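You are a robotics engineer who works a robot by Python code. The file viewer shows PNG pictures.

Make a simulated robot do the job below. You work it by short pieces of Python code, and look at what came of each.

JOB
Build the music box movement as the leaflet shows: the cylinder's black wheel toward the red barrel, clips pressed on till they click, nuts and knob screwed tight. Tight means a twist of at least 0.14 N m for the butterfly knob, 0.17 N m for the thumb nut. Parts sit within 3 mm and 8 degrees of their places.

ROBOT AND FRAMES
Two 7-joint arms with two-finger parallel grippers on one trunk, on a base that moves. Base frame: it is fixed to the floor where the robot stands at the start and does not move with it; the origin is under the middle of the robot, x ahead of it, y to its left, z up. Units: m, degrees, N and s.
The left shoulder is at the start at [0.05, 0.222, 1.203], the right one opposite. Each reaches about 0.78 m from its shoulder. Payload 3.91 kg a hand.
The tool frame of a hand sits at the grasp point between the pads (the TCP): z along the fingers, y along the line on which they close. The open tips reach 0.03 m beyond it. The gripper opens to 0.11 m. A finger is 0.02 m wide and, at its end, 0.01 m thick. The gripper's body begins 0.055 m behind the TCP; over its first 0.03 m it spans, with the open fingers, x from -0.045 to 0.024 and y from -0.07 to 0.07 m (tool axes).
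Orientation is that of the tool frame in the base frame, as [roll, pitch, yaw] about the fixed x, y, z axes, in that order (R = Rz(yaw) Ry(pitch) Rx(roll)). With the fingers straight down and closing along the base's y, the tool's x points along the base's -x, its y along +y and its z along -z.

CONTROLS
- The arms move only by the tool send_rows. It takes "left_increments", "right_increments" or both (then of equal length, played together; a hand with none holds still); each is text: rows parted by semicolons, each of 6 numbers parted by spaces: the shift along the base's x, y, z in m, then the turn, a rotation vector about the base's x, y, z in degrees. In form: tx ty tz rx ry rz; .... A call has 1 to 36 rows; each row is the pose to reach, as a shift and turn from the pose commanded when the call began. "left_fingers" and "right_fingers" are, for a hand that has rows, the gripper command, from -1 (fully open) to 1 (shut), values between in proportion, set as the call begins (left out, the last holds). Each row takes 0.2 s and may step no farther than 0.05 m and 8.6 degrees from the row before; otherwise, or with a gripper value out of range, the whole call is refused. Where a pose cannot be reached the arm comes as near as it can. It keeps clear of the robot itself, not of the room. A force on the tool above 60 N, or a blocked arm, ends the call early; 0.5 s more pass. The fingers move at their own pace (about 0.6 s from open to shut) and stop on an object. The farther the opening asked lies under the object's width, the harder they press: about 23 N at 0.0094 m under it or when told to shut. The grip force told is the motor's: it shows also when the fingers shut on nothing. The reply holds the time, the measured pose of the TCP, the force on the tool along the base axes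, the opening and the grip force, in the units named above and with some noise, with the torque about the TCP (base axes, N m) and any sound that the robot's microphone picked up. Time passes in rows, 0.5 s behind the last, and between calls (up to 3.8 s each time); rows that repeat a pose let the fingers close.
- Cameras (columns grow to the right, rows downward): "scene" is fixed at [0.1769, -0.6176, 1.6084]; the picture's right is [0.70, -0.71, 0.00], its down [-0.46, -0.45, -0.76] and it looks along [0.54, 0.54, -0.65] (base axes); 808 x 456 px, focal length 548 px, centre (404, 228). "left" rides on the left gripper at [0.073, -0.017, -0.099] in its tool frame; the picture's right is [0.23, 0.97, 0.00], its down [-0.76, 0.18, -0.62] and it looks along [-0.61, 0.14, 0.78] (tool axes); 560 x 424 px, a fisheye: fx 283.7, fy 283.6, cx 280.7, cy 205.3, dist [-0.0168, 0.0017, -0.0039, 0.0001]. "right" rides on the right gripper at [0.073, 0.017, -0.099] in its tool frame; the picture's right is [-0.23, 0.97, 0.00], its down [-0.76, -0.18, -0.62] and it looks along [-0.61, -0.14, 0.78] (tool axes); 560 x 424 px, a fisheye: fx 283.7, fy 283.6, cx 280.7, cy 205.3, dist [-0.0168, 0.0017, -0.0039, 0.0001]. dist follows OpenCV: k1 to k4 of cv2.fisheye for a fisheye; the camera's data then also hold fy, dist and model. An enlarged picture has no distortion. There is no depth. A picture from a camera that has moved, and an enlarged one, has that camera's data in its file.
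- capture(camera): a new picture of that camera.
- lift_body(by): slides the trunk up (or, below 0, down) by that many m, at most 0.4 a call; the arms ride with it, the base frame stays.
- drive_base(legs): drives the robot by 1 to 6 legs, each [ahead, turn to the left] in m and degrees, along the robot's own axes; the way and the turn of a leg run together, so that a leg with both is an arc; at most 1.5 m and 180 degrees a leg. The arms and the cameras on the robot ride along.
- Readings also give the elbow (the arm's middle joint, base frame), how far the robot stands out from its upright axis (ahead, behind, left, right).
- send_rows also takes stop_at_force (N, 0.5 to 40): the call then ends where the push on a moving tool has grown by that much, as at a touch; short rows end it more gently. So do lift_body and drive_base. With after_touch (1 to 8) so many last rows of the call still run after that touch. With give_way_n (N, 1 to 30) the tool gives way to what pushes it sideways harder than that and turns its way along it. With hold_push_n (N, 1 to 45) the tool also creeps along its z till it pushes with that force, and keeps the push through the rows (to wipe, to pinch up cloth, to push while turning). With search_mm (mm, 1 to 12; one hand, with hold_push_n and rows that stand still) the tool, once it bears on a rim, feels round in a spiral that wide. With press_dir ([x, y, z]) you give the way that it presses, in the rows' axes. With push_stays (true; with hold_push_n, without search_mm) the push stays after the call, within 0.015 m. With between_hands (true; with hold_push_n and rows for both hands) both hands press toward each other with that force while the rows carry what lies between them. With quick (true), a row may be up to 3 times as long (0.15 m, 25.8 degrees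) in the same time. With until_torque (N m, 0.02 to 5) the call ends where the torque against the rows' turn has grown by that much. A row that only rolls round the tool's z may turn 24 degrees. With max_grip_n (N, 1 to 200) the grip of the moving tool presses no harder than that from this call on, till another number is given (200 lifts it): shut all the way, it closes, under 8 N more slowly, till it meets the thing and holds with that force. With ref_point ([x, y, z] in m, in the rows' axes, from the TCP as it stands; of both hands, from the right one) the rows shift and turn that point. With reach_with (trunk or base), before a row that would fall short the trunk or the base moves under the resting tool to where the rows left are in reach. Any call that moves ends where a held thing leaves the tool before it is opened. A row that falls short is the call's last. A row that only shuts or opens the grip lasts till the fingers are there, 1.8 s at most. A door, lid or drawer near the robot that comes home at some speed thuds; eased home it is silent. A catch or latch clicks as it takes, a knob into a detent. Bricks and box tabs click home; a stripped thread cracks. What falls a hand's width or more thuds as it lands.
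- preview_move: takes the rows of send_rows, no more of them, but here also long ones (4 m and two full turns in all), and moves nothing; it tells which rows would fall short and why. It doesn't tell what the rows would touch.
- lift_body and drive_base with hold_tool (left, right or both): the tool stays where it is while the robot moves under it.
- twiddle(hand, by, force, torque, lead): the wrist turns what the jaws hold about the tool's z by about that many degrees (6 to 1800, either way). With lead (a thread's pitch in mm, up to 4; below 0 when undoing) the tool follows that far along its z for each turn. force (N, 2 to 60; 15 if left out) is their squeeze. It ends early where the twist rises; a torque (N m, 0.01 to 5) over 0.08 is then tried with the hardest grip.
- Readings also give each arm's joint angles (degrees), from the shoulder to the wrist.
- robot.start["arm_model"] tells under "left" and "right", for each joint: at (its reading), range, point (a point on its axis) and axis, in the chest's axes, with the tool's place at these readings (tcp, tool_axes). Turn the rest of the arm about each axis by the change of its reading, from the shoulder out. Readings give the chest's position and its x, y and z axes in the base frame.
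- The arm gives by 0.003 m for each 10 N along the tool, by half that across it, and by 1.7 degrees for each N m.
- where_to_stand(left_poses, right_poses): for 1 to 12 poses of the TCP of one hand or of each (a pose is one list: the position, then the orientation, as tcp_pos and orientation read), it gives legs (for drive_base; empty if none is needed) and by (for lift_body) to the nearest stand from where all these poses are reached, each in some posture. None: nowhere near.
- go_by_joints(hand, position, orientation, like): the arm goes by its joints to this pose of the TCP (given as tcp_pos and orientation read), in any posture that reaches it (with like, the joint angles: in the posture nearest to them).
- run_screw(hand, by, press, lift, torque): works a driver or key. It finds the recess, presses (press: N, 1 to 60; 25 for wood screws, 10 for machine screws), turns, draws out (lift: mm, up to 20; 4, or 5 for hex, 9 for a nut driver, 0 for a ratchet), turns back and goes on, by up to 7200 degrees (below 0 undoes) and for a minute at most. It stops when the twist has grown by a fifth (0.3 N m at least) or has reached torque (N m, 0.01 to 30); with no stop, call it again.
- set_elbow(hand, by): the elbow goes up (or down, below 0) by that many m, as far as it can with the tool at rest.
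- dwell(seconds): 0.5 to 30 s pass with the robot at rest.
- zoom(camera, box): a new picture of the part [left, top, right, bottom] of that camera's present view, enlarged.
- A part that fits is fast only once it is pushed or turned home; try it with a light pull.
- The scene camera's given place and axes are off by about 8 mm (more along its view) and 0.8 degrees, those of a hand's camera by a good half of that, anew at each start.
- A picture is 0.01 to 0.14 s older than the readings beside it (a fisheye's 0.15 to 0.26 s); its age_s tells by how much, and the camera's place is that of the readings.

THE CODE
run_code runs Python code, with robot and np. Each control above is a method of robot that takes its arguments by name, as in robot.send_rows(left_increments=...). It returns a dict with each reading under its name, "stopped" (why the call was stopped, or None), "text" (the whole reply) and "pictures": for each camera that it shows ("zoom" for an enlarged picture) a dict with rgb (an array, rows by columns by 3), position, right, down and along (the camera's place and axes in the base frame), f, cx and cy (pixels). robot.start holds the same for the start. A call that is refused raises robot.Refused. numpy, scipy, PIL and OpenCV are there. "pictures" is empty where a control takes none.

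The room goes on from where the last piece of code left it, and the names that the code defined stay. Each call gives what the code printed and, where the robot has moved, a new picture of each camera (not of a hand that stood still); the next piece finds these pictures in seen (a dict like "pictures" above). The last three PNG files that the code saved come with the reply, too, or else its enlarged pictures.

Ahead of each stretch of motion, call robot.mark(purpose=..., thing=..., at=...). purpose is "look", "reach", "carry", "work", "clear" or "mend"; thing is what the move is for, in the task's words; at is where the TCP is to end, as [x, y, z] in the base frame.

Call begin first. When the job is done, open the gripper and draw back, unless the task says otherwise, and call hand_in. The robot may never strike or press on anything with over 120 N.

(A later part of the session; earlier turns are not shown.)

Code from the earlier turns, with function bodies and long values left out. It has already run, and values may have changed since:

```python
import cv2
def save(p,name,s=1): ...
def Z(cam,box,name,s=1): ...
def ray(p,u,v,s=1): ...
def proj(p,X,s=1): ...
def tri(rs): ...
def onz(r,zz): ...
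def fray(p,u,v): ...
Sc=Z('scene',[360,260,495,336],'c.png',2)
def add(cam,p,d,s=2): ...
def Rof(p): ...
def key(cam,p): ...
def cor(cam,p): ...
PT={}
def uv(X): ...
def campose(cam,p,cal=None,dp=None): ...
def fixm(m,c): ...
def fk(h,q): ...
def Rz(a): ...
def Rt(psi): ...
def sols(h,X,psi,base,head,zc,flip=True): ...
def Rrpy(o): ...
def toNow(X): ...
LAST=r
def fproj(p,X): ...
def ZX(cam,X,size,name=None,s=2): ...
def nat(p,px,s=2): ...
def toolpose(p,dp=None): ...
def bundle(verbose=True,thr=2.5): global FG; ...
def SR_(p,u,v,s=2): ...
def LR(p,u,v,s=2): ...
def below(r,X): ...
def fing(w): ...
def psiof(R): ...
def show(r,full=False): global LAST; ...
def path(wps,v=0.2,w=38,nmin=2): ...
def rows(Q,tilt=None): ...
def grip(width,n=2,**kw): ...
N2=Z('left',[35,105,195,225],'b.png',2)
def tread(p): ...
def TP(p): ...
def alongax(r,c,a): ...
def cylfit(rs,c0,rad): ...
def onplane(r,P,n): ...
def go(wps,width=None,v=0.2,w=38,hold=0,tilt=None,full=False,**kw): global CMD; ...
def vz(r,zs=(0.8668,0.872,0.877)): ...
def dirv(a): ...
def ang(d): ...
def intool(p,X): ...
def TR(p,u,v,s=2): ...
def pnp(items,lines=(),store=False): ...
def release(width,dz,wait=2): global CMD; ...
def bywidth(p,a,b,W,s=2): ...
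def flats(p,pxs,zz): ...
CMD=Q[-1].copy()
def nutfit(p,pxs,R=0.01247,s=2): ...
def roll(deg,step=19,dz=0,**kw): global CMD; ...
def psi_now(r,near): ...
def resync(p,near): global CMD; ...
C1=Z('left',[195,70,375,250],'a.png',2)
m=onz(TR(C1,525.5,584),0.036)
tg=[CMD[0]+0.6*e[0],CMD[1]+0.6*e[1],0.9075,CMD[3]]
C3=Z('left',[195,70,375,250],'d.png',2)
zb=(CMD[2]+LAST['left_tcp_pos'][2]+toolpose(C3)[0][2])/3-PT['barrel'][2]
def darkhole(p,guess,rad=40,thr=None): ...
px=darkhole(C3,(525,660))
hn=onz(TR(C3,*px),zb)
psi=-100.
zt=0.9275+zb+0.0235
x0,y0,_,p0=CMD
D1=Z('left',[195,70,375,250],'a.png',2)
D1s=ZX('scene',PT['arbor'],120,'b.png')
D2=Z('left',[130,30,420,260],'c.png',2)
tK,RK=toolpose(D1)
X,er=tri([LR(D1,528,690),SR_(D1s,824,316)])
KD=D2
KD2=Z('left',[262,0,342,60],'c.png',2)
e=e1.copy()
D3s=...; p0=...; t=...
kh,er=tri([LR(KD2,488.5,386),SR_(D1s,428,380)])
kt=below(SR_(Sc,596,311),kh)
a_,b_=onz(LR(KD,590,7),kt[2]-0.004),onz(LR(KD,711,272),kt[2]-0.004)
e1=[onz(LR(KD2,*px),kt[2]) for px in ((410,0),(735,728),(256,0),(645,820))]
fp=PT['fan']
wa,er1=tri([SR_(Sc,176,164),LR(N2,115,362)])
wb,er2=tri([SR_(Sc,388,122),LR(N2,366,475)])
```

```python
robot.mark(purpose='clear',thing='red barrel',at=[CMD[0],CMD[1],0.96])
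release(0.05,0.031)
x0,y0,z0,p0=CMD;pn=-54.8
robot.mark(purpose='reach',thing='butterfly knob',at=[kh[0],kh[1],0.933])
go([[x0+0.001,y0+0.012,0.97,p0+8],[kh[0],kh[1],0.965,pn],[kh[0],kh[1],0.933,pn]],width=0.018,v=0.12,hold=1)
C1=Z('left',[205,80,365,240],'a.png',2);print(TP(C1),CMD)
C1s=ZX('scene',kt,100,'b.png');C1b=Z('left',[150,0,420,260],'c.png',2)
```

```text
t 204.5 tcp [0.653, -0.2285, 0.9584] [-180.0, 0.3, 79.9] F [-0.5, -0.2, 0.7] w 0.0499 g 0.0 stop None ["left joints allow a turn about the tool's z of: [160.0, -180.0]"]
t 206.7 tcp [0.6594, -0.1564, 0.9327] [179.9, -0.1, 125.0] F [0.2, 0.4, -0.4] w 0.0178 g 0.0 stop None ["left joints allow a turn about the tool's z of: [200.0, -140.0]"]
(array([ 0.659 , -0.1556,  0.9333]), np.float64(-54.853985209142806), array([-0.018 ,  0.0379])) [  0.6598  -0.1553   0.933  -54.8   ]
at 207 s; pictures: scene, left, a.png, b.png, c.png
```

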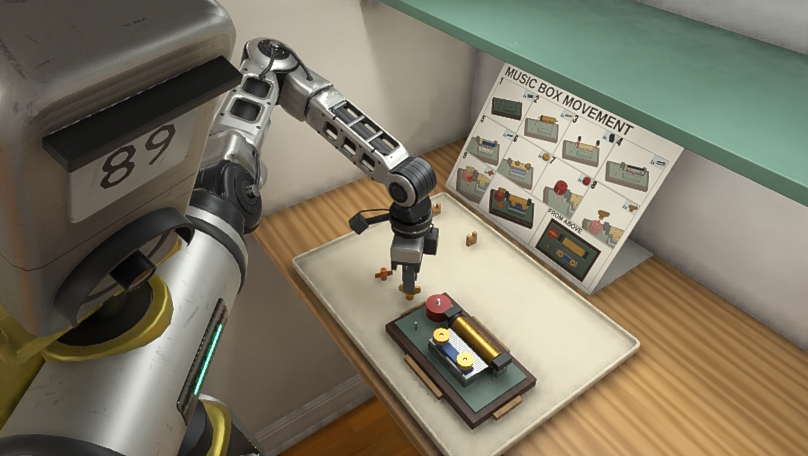

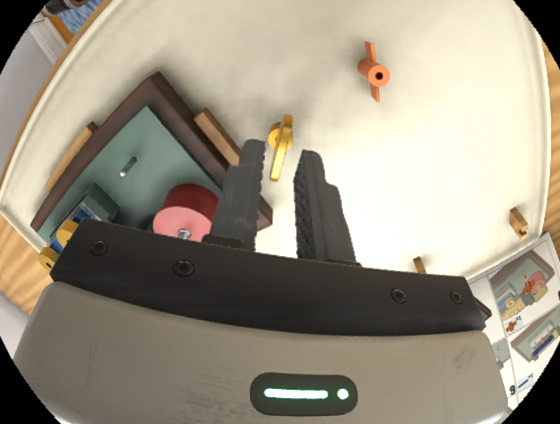

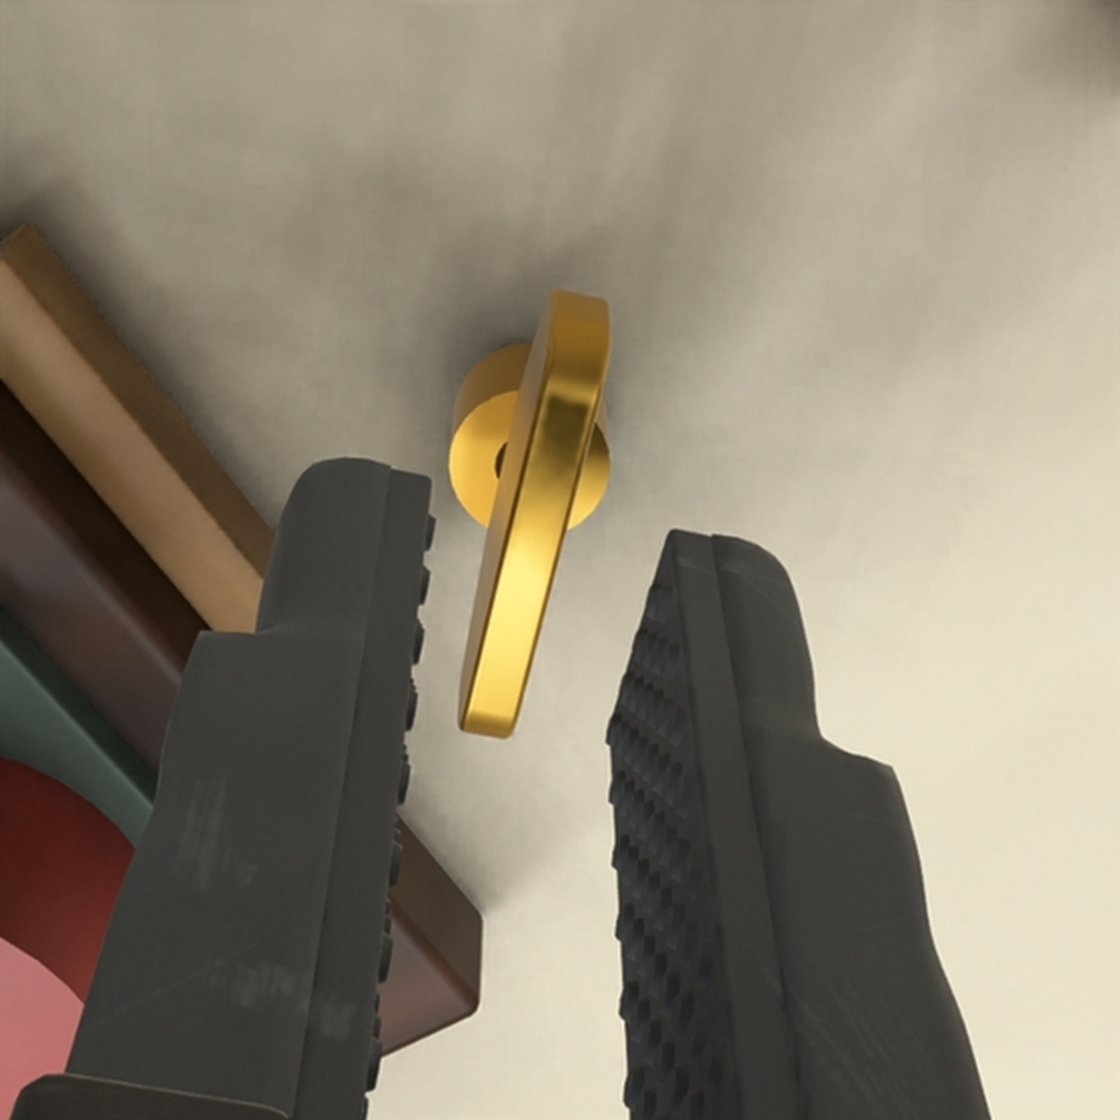

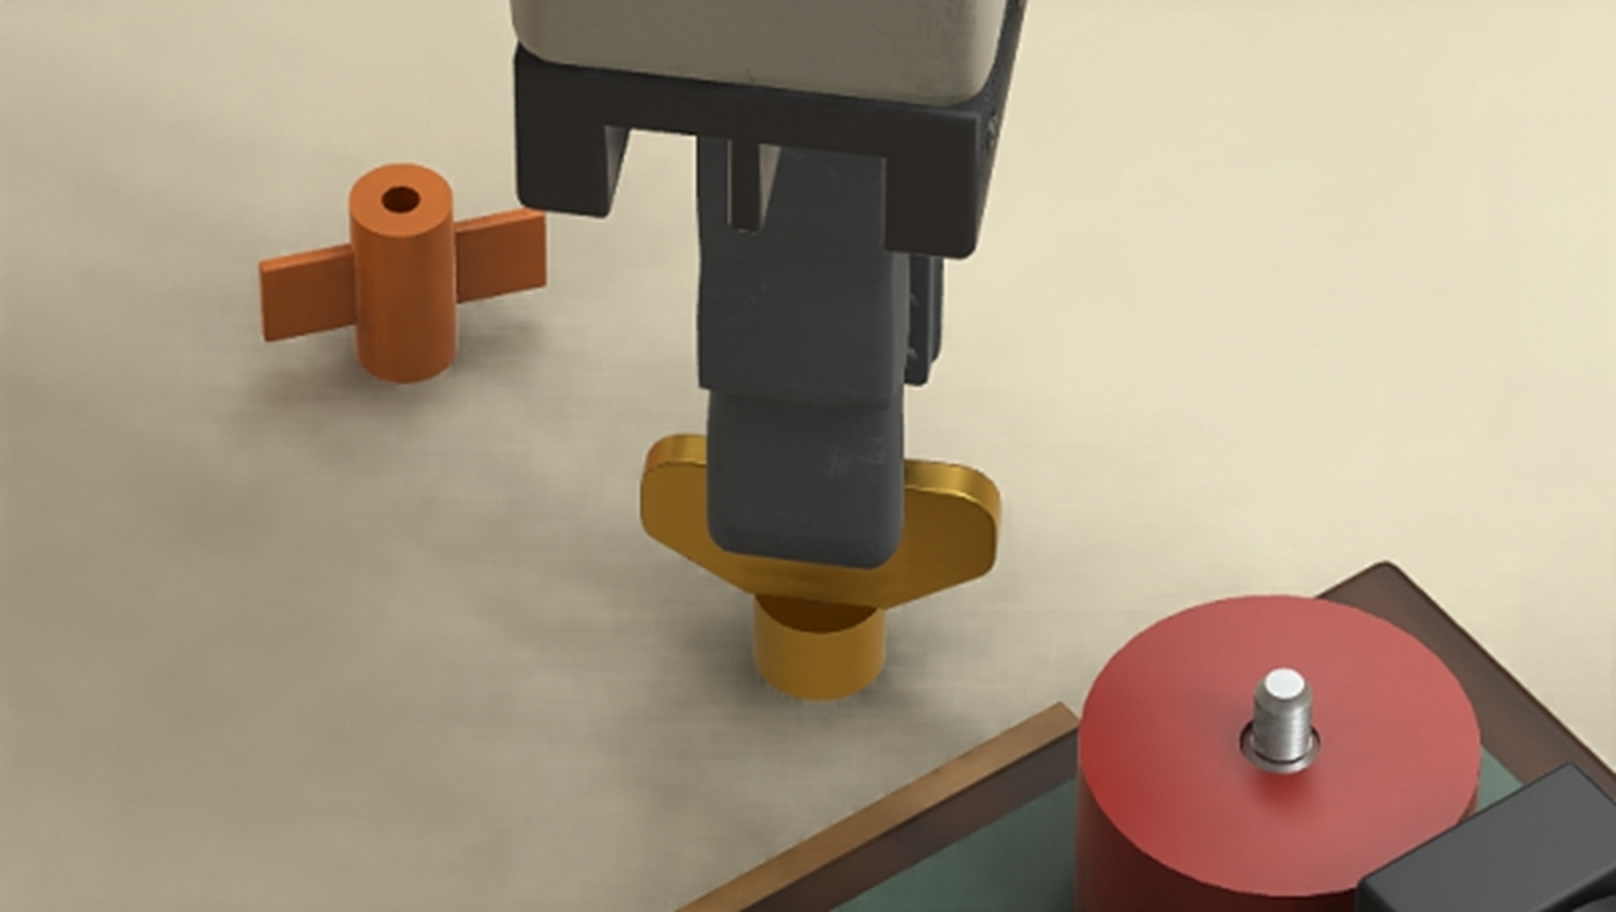

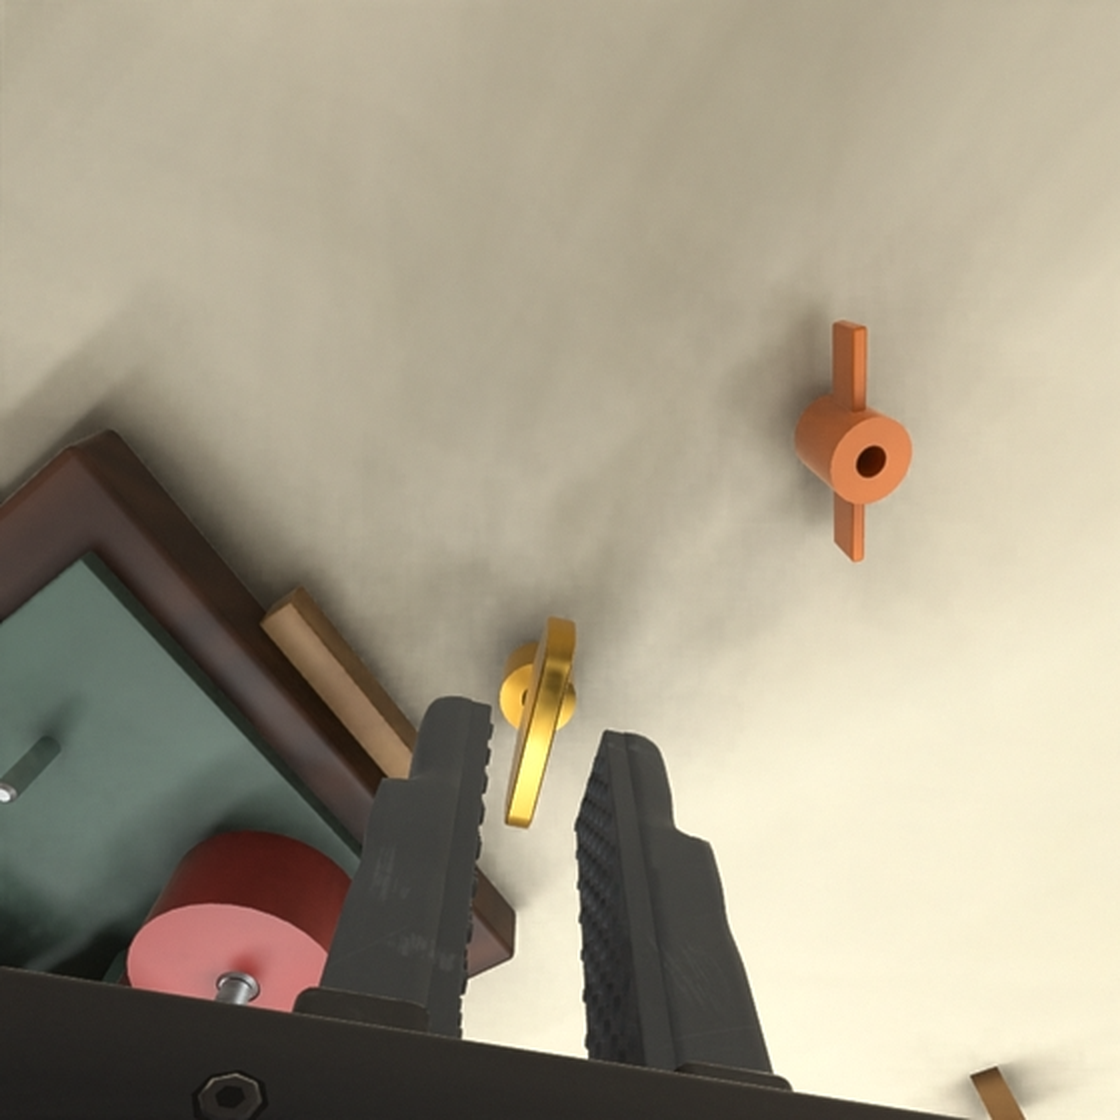

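```python
pnp([(C1,kh,(529.5,464)),(C1b,'fan',(871,461)),(C1b,'plateFL',(81,558)),(C1b,'pin',(4,795))])
m=intool(C1,kh);print(m)
e=Rt(CMD[3])@[m[0],m[1]-0.0002,0]
tg=[CMD[0]+0.7*e[0],CMD[1]+0.7*e[1],0.914,CMD[3]]
robot.mark(purpose='reach',thing='butterfly knob',at=tg[:3])
r=go([tg],v=0.04,width=0.013)
C2=Z('left',[205,80,365,240],'a.png',2);print(TP(C2),CMD)
C2s=ZX('scene',kt,100,'b.png')
```

```text
pnp res mm [ 0.12  0.09  0.1  -0.01 -0.08  0.15 -0.13 -0.17] dp [ 0.21  0.18  1.66  0.05 -1.03 -1.92]
tool (array([ 0.6592, -0.1556,  0.9351]), np.float64(-54.96418699632535), array([0.041, 0.041])) -CMD [-0.57 -0.24  2.07]
[-0.0001  0.0005  0.0574]
t 208.0 tcp [0.66, -0.1557, 0.9125] [179.9, -0.1, 125.0] F [-0.2, -0.1, 0.8] w 0.0127 g 0.2 stop None ["left joints allow a turn about the tool's z of: [200.0, -140.0]"]
(array([ 0.6587, -0.1567,  0.9131]), np.float64(-54.97174188659115), array([-0.0003,  0.0275])) [  0.66    -0.1553   0.914  -54.8   ]
at 208 s; pictures: scene, left, a.png, b.png
```

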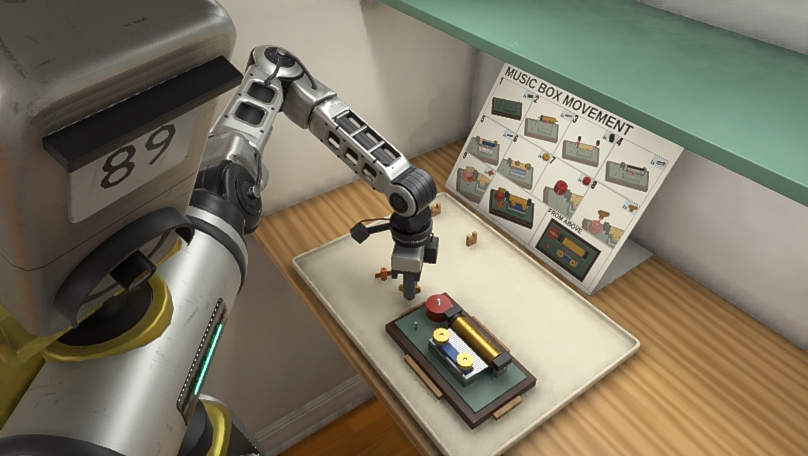

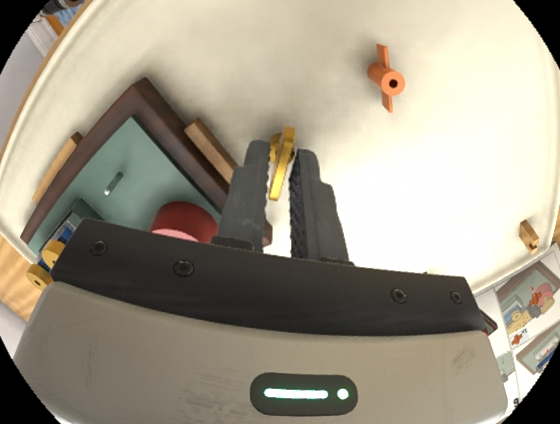

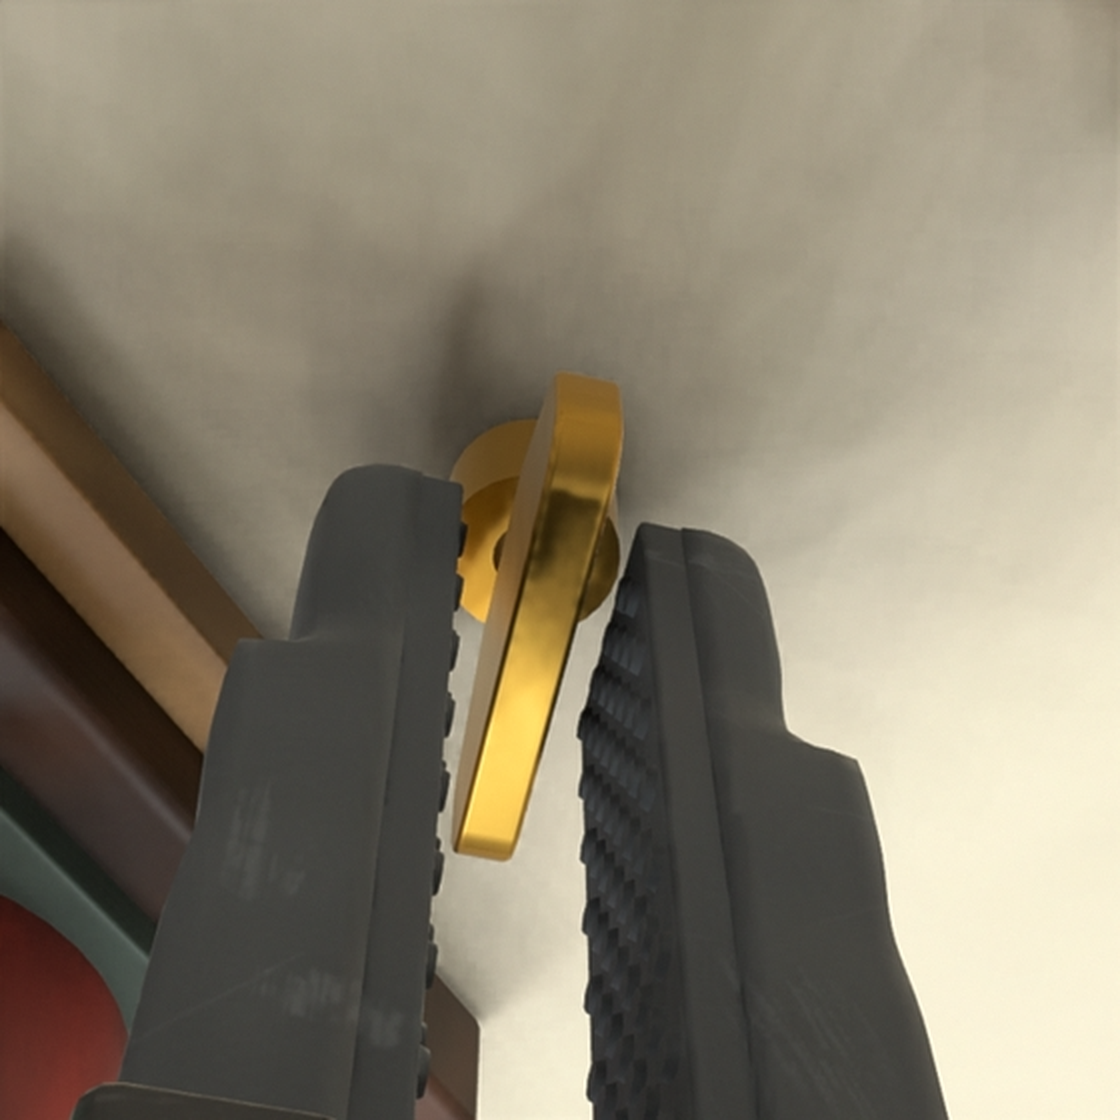

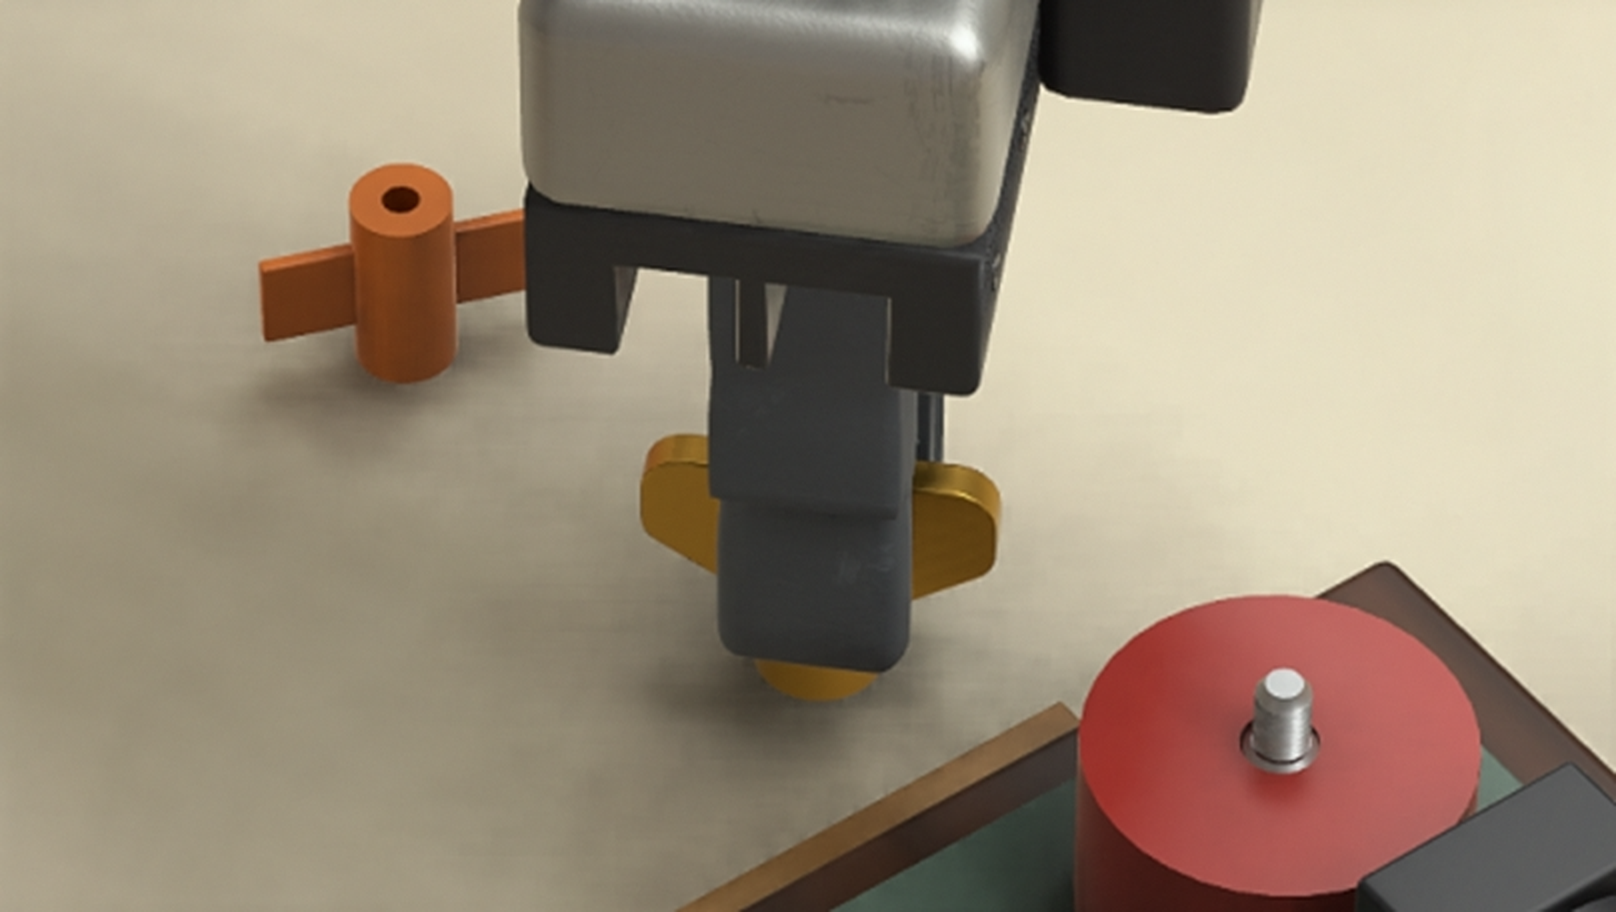

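```python
pf=robot.capture(camera='left')['pictures']['left']
Cf=Z('left',[350,40,440,130],'d.png',2);px=darkhole(Cf,proj(cor('left',Cf),PT['fan'],2),rad=45);print(px)
pnp([(C2,kh,(530,556)),(Cf,'fan',px)])
hk=intool(C2,kh);print(hk)
assert abs(hk[0])<0.001 and abs(hk[1])<0.0012
grip(0.0,2)
C3=Z('left',[205,80,365,240],'d.png',2)
AR=PT['arbor']+[0.0003,0.0001,0];psi=CMD[3]
t=AR-Rt(psi)@np.array([hk[0],0.0002,0]);zt=AR[2]+hk[2]+0.011+0.004
robot.mark(purpose='carry',thing='butterfly knob',at=[t[0],t[1],zt])
x0,y0,_,p0=CMD
go([[x0,y0,0.94,p0],[x0,y0,0.99,p0],[t[0],t[1],0.995,psi],[t[0],t[1],0.985,psi],[t[0],t[1],zt,psi]],v=0.12,hold=2,full=True)
D1=Z('left',[205,80,365,240],'a.png',2);print(TP(D1),CMD)
D1s=ZX('scene',PT['arbor'],100,'b.png');
D2=Z('left',[110,30,420,260],'c.png',2)
```

```text
[456.0799 639.9653]
pnp res mm [-0.07  0.18  0.09 -0.1 ] dp [ 1.21  0.37  1.26 -0.47 -1.52  1.04]
tool (array([ 0.6601, -0.1563,  0.9144]), np.float64(-54.9122095421866), array([0.0871, 0.0005])) -CMD [ 0.11 -1.04  0.44]
[0.001  0.0002 0.0368]
Traceback (most recent call last):
  File "code74", line 5, in <module>
    assert abs(hk[0])<0.001 and abs(hk[1])<0.0012
           ^^^^^^^^^^^^^^^^^^^^^^^^^^^^^^^^^^^^^^
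AssertionError
at 208 s; pictures: d.png
```

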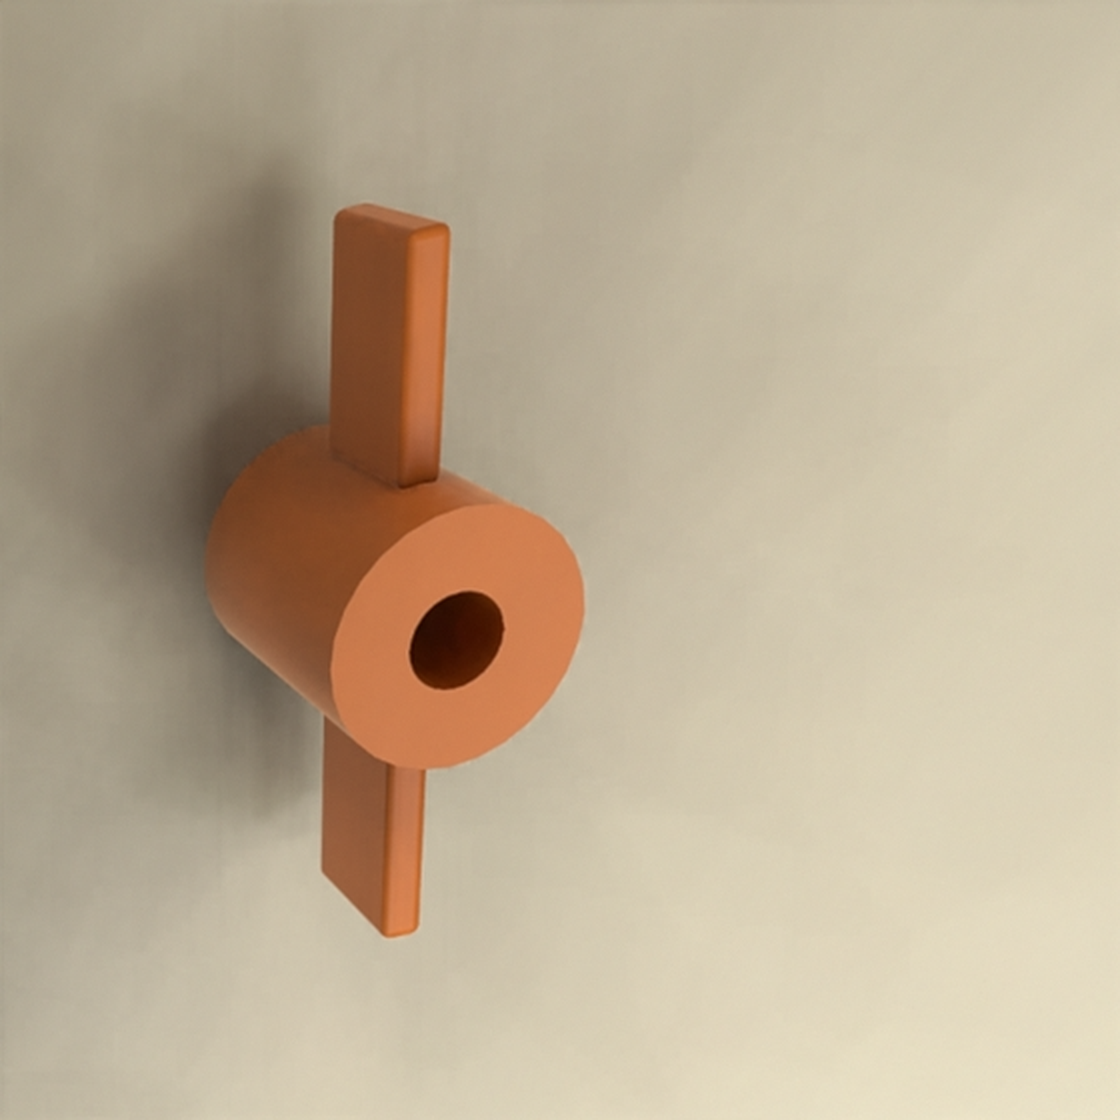

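```python
e=Rt(CMD[3])@[0.0009,0,0]
go([[CMD[0]+e[0],CMD[1]+e[1],CMD[2],CMD[3]]],v=0.03)
grip(0.0,2)
C3=Z('left',[205,80,365,240],'d.png',2);C3s=ZX('scene',kt,100)
AR=PT['arbor']+[0.0003,0.0001,0];psi=CMD[3]
t=AR-Rt(psi)@np.array([0.0002,0.0002,0]);zt=AR[2]+hk[2]+0.011+0.004
robot.mark(purpose='carry',thing='butterfly knob',at=[t[0],t[1],zt])
x0,y0,_,p0=CMD
go([[x0,y0,0.94,p0],[x0,y0,0.99,p0],[t[0],t[1],0.995,psi],[t[0],t[1],0.985,psi],[t[0],t[1],zt,psi]],v=0.12,hold=2,full=True)
D1=Z('left',[205,80,365,240],'a.png',2);print(TP(D1),CMD)
D1s=ZX('scene',PT['arbor'],100,'b.png');
D2=Z('left',[110,30,420,260],'c.png',2)
```

```text
t 208.7 tcp [0.6595, -0.1556, 0.914] [179.9, 0.0, 125.0] F [-0.2, -0.6, -0.1] w 0.0127 g 0.0 stop None ["left joints allow a turn about the tool's z of: [200.0, -140.0]"]
t 209.5 tcp [0.6594, -0.1554, 0.9139] [179.9, 0.0, 125.0] F [0.1, 1.2, 0.7] w 0.0039 g 23.1 stop None ["left joints allow a turn about the tool's z of: [200.0, -140.0]"]
time_s: 211.9
left_tcp_pos: [0.654, -0.2297, 0.9748]
left_orientation: [179.9, 0.0, 125.0]
left_contact_force: [-0.3, -0.6, -0.7]
left_mean force: [0.21, 0.22, 0.11]
left_torque: [-0.03, 0.01, -0.03]
left_width: 0.0039
left_grasp_force: 22.9
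left_joint angles: [32.1, 76.6, -34.5, 125.4, 79.8, -95.1, 35.1]
left_elbow: [0.6339, 0.0554, 1.1415]
left joints allow a turn about the tool's z of: [200.0, -140.0]
robot x, y, heading: [0.1864, -0.2047, -47.9]
(array([ 0.6524, -0.2289,  0.9746]), np.float64(-54.917358149574774), array([-0.0792, -0.0537])) [  0.653   -0.2293   0.9744 -54.8   ]
at 212 s; pictures: scene, left, a.png, b.png, c.png
```

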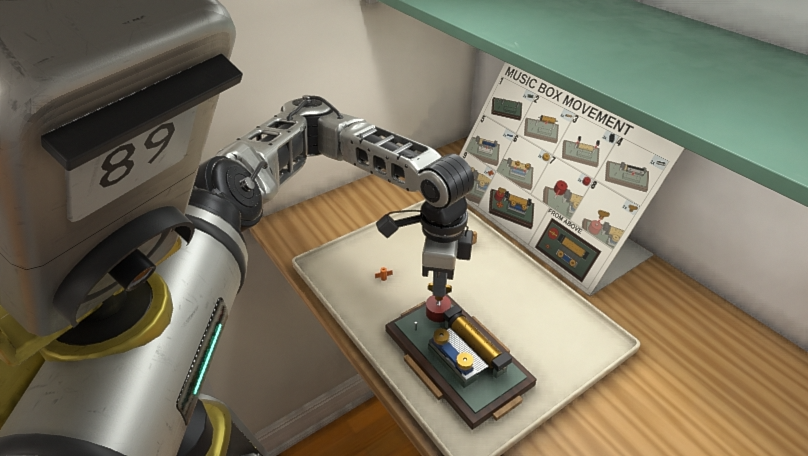

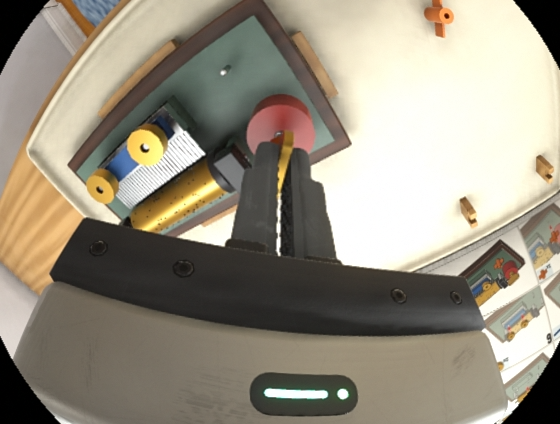

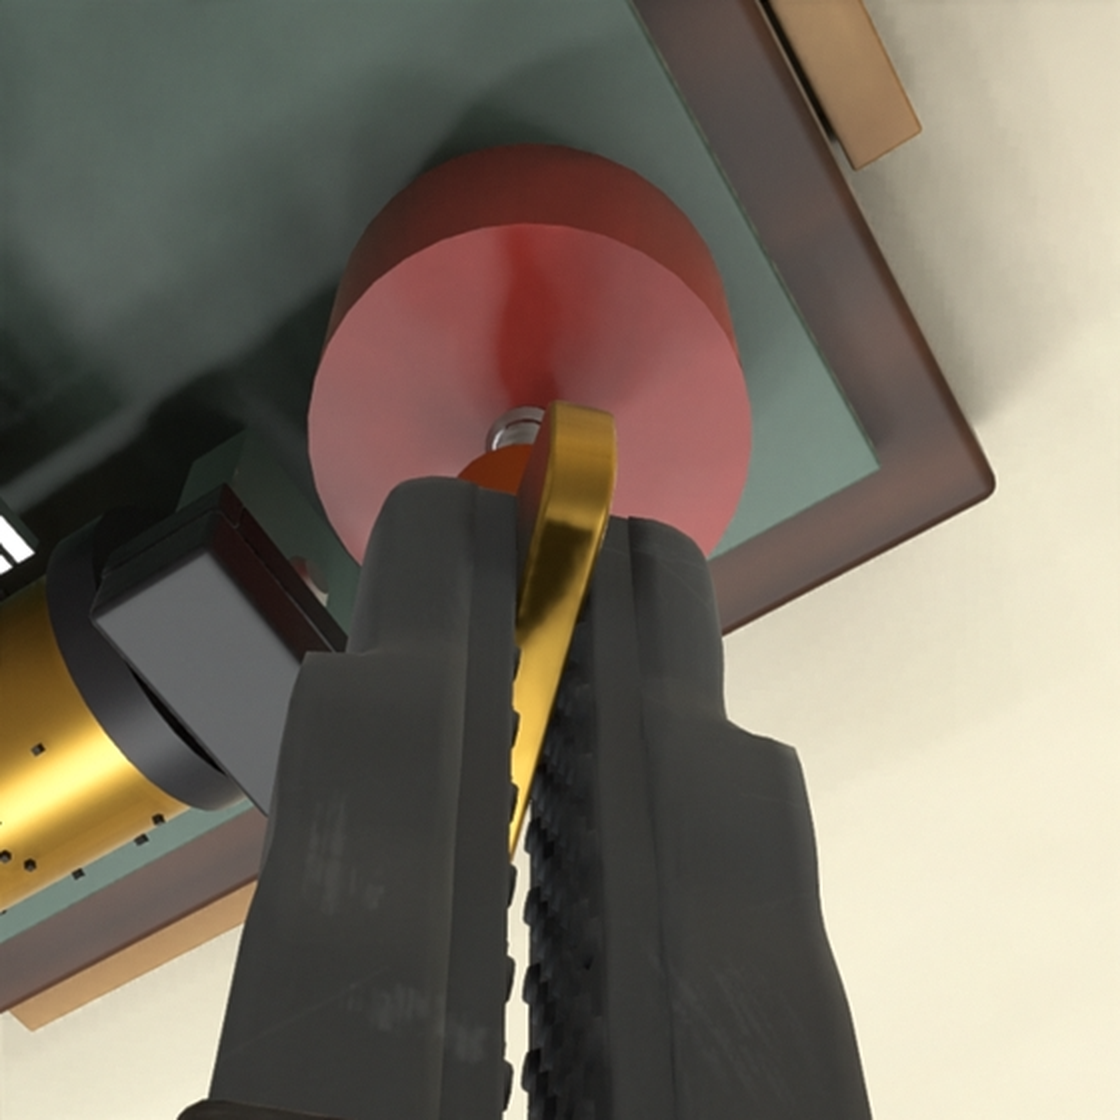

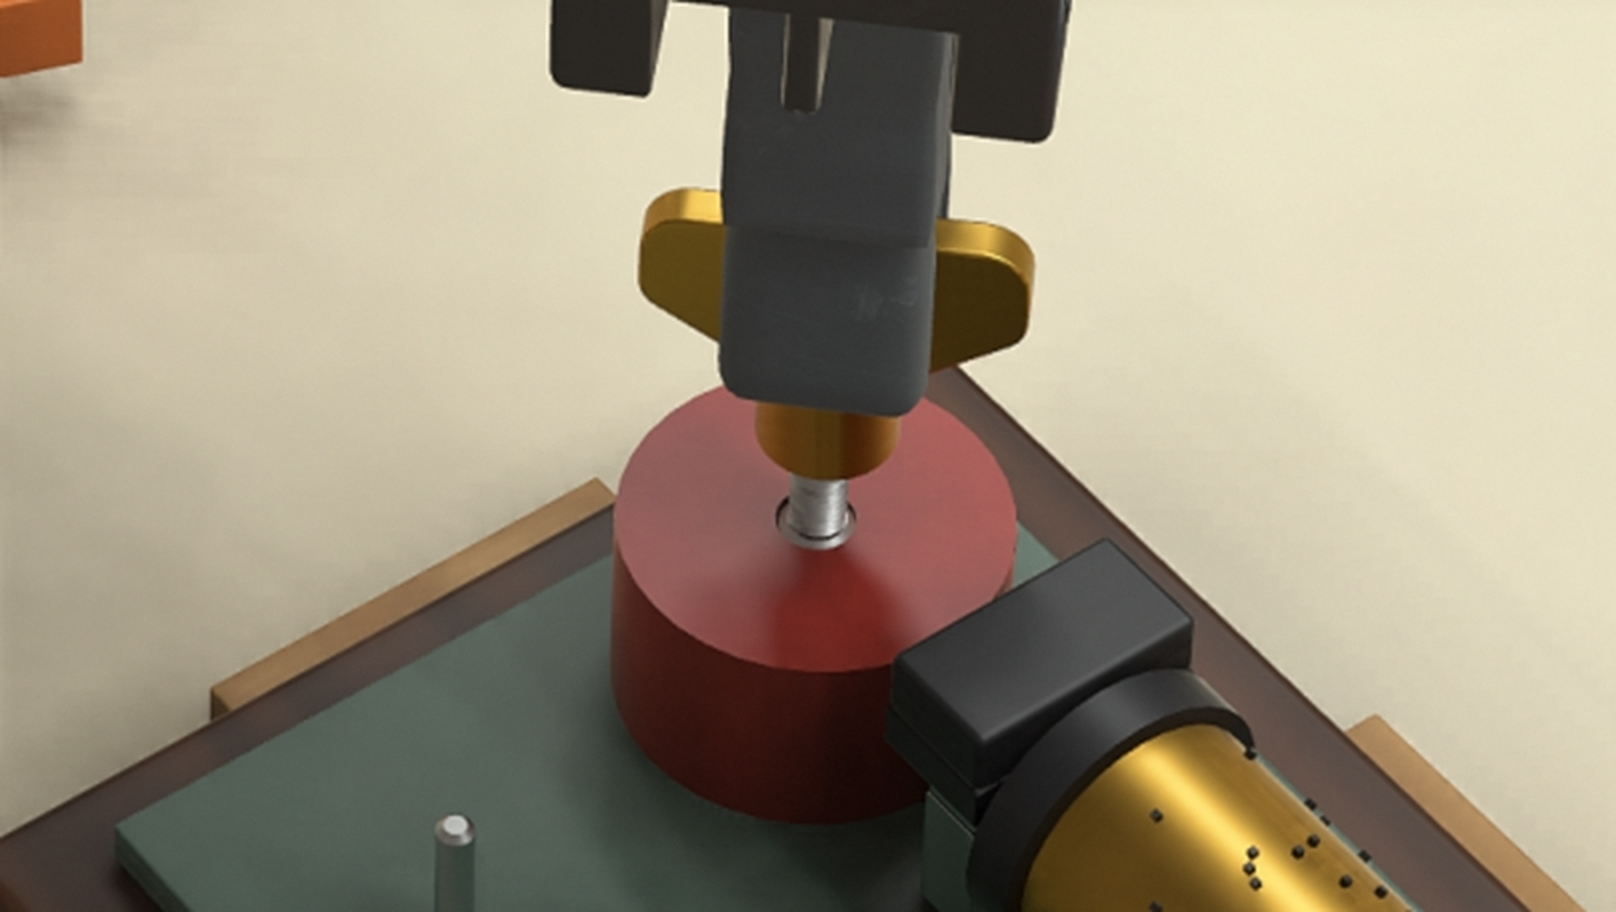

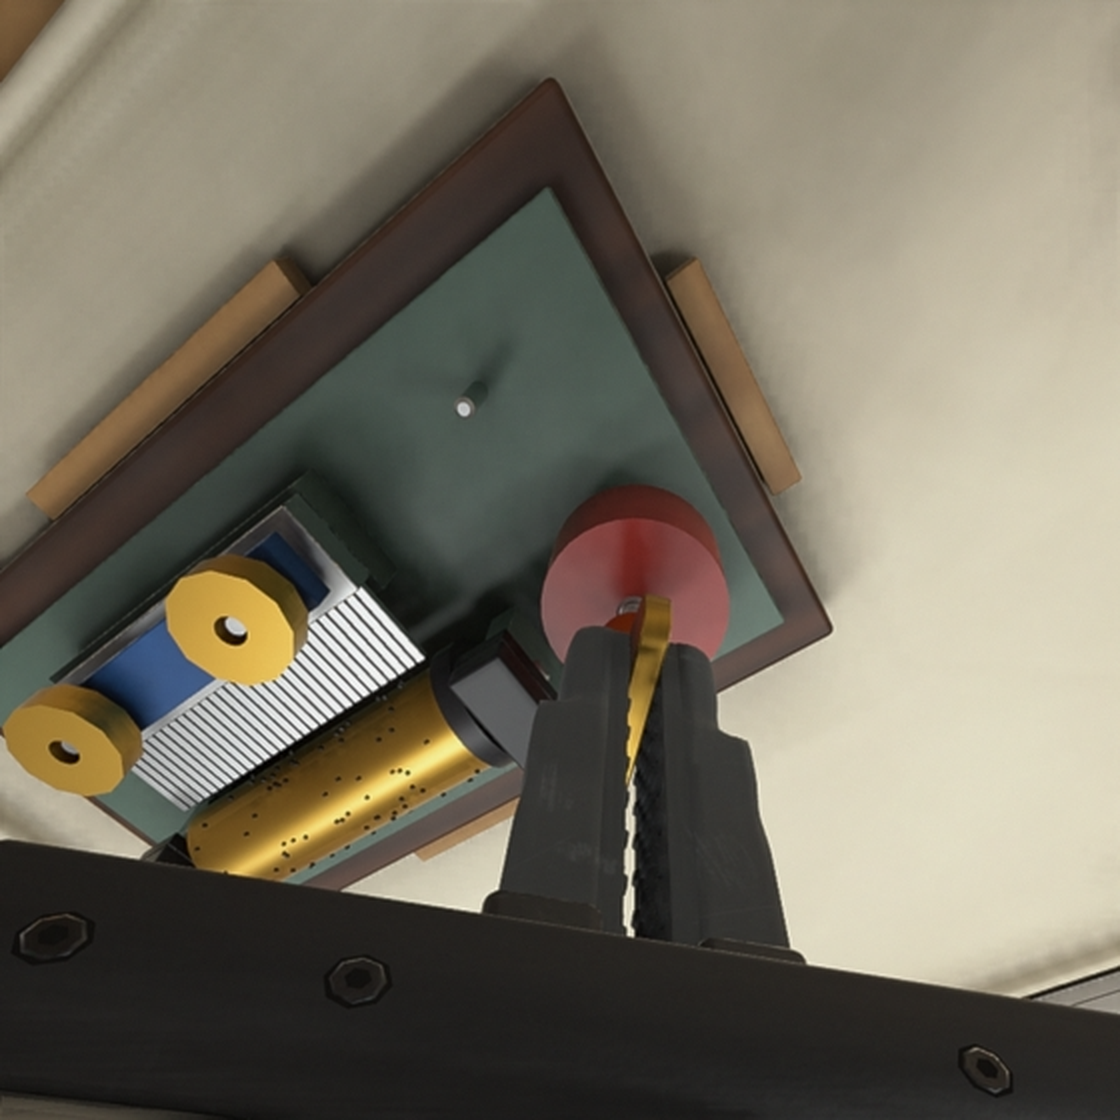

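```python
pnp([(D2,'pin',(464,409)),(D2,'plateFL',(548,187)),(D1,'plateBL',(879,468)),(D2,'studL',(235,625)),(D2,'studR',(70,747))])
tK,RK=toolpose(D1)
zb=tK[2]-0.0465
Xs=onz(SR_(D1s,827.5,426),zb)-[0.0003,0.0001,0];print('scene: hub - arbor (tool axes)',RK.T@(Xs-PT['arbor']))
print('arbor in tool',intool(D1,PT['arbor']))
o,d=SR_(D1s,827.5,426);X=onplane((o-[0.0003,0.0001,0],d),tK+RK@[0,0.0002,0],RK[:,1]);print('hub bottom in tool',intool(D1,X),X-PT['arbor'])
for zz in (0.045,0.046,0.047,0.048): print(zz,onz(TR(D1,528,444),zz)-[0.0073,-0.0017,0])
```

```text
pnp res mm [-0.05 -0.01 -0.07  0.06  0.1  -0.04 -0.01  0.11  0.   -0.17] dp [ 0.22 -0.42 -0.41  1.64 -0.44  0.32]
tool (array([ 0.6527, -0.2291,  0.9741]), np.float64(-54.89920323422838), array([-0.0541,  0.0401])) -CMD [-0.28  0.21 -0.25]
scene: hub - arbor (tool axes) [-0.0006  0.0002 -0.005 ]
arbor in tool [-0.0001  0.      0.0515]
hub bottom in tool [-0.0007  0.0002  0.0465] [ 0.0005 -0.0004  0.005 ]
0.045 [0.     0.0003 0.045 ]
0.046 [-0.0004  0.0004  0.046 ]
0.047 [-0.0008  0.0005  0.047 ]
0.048 [-0.0013  0.0006  0.048 ]
at 212 s; pictures: none, as the robot has not moved
```

```python
t=CMD[:3]+[-0.0004,0.0003,0];p0=CMD[3]
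robot.mark(purpose='carry',thing='butterfly knob',at=[t[0],t[1],0.963])
r=go([[t[0],t[1],t[2]-0.001,p0],[t[0],t[1],t[2]-0.003,p0],[t[0],t[1],0.959,p0]],v=0.01,stop_at_force=4)
D3=Z('left',[205,80,365,240],'a.png',1.5);print(TP(D3),CMD)
D3s=ZX('scene',PT['arbor'],100,'b.png',2);
```

```text
t 213.6 tcp [0.6523, -0.2298, 0.9682] [179.9, -0.1, 125.0] F [-0.4, 1.1, -1.4] w 0.0039 g 23.0 stop stopped in row 6 (left hand): the force on the tool changed by as much as was asked; the commanded pose now lies on the row's line, as far along as the tool got ["left joints allow a turn about the tool's z of: [200.0, -140.0]", "stopped in row 6 (left hand): the force on the tool changed by as much as was asked; the commanded pose now lies on the row's line, as far along as the tool got"]
(array([ 0.6511, -0.2289,  0.9683]), np.float64(-55.03571848256464), array([-0.0706,  0.0007])) [  0.6526  -0.229    0.9682 -54.8   ]
at 214 s; pictures: scene, left, a.png, b.png
```

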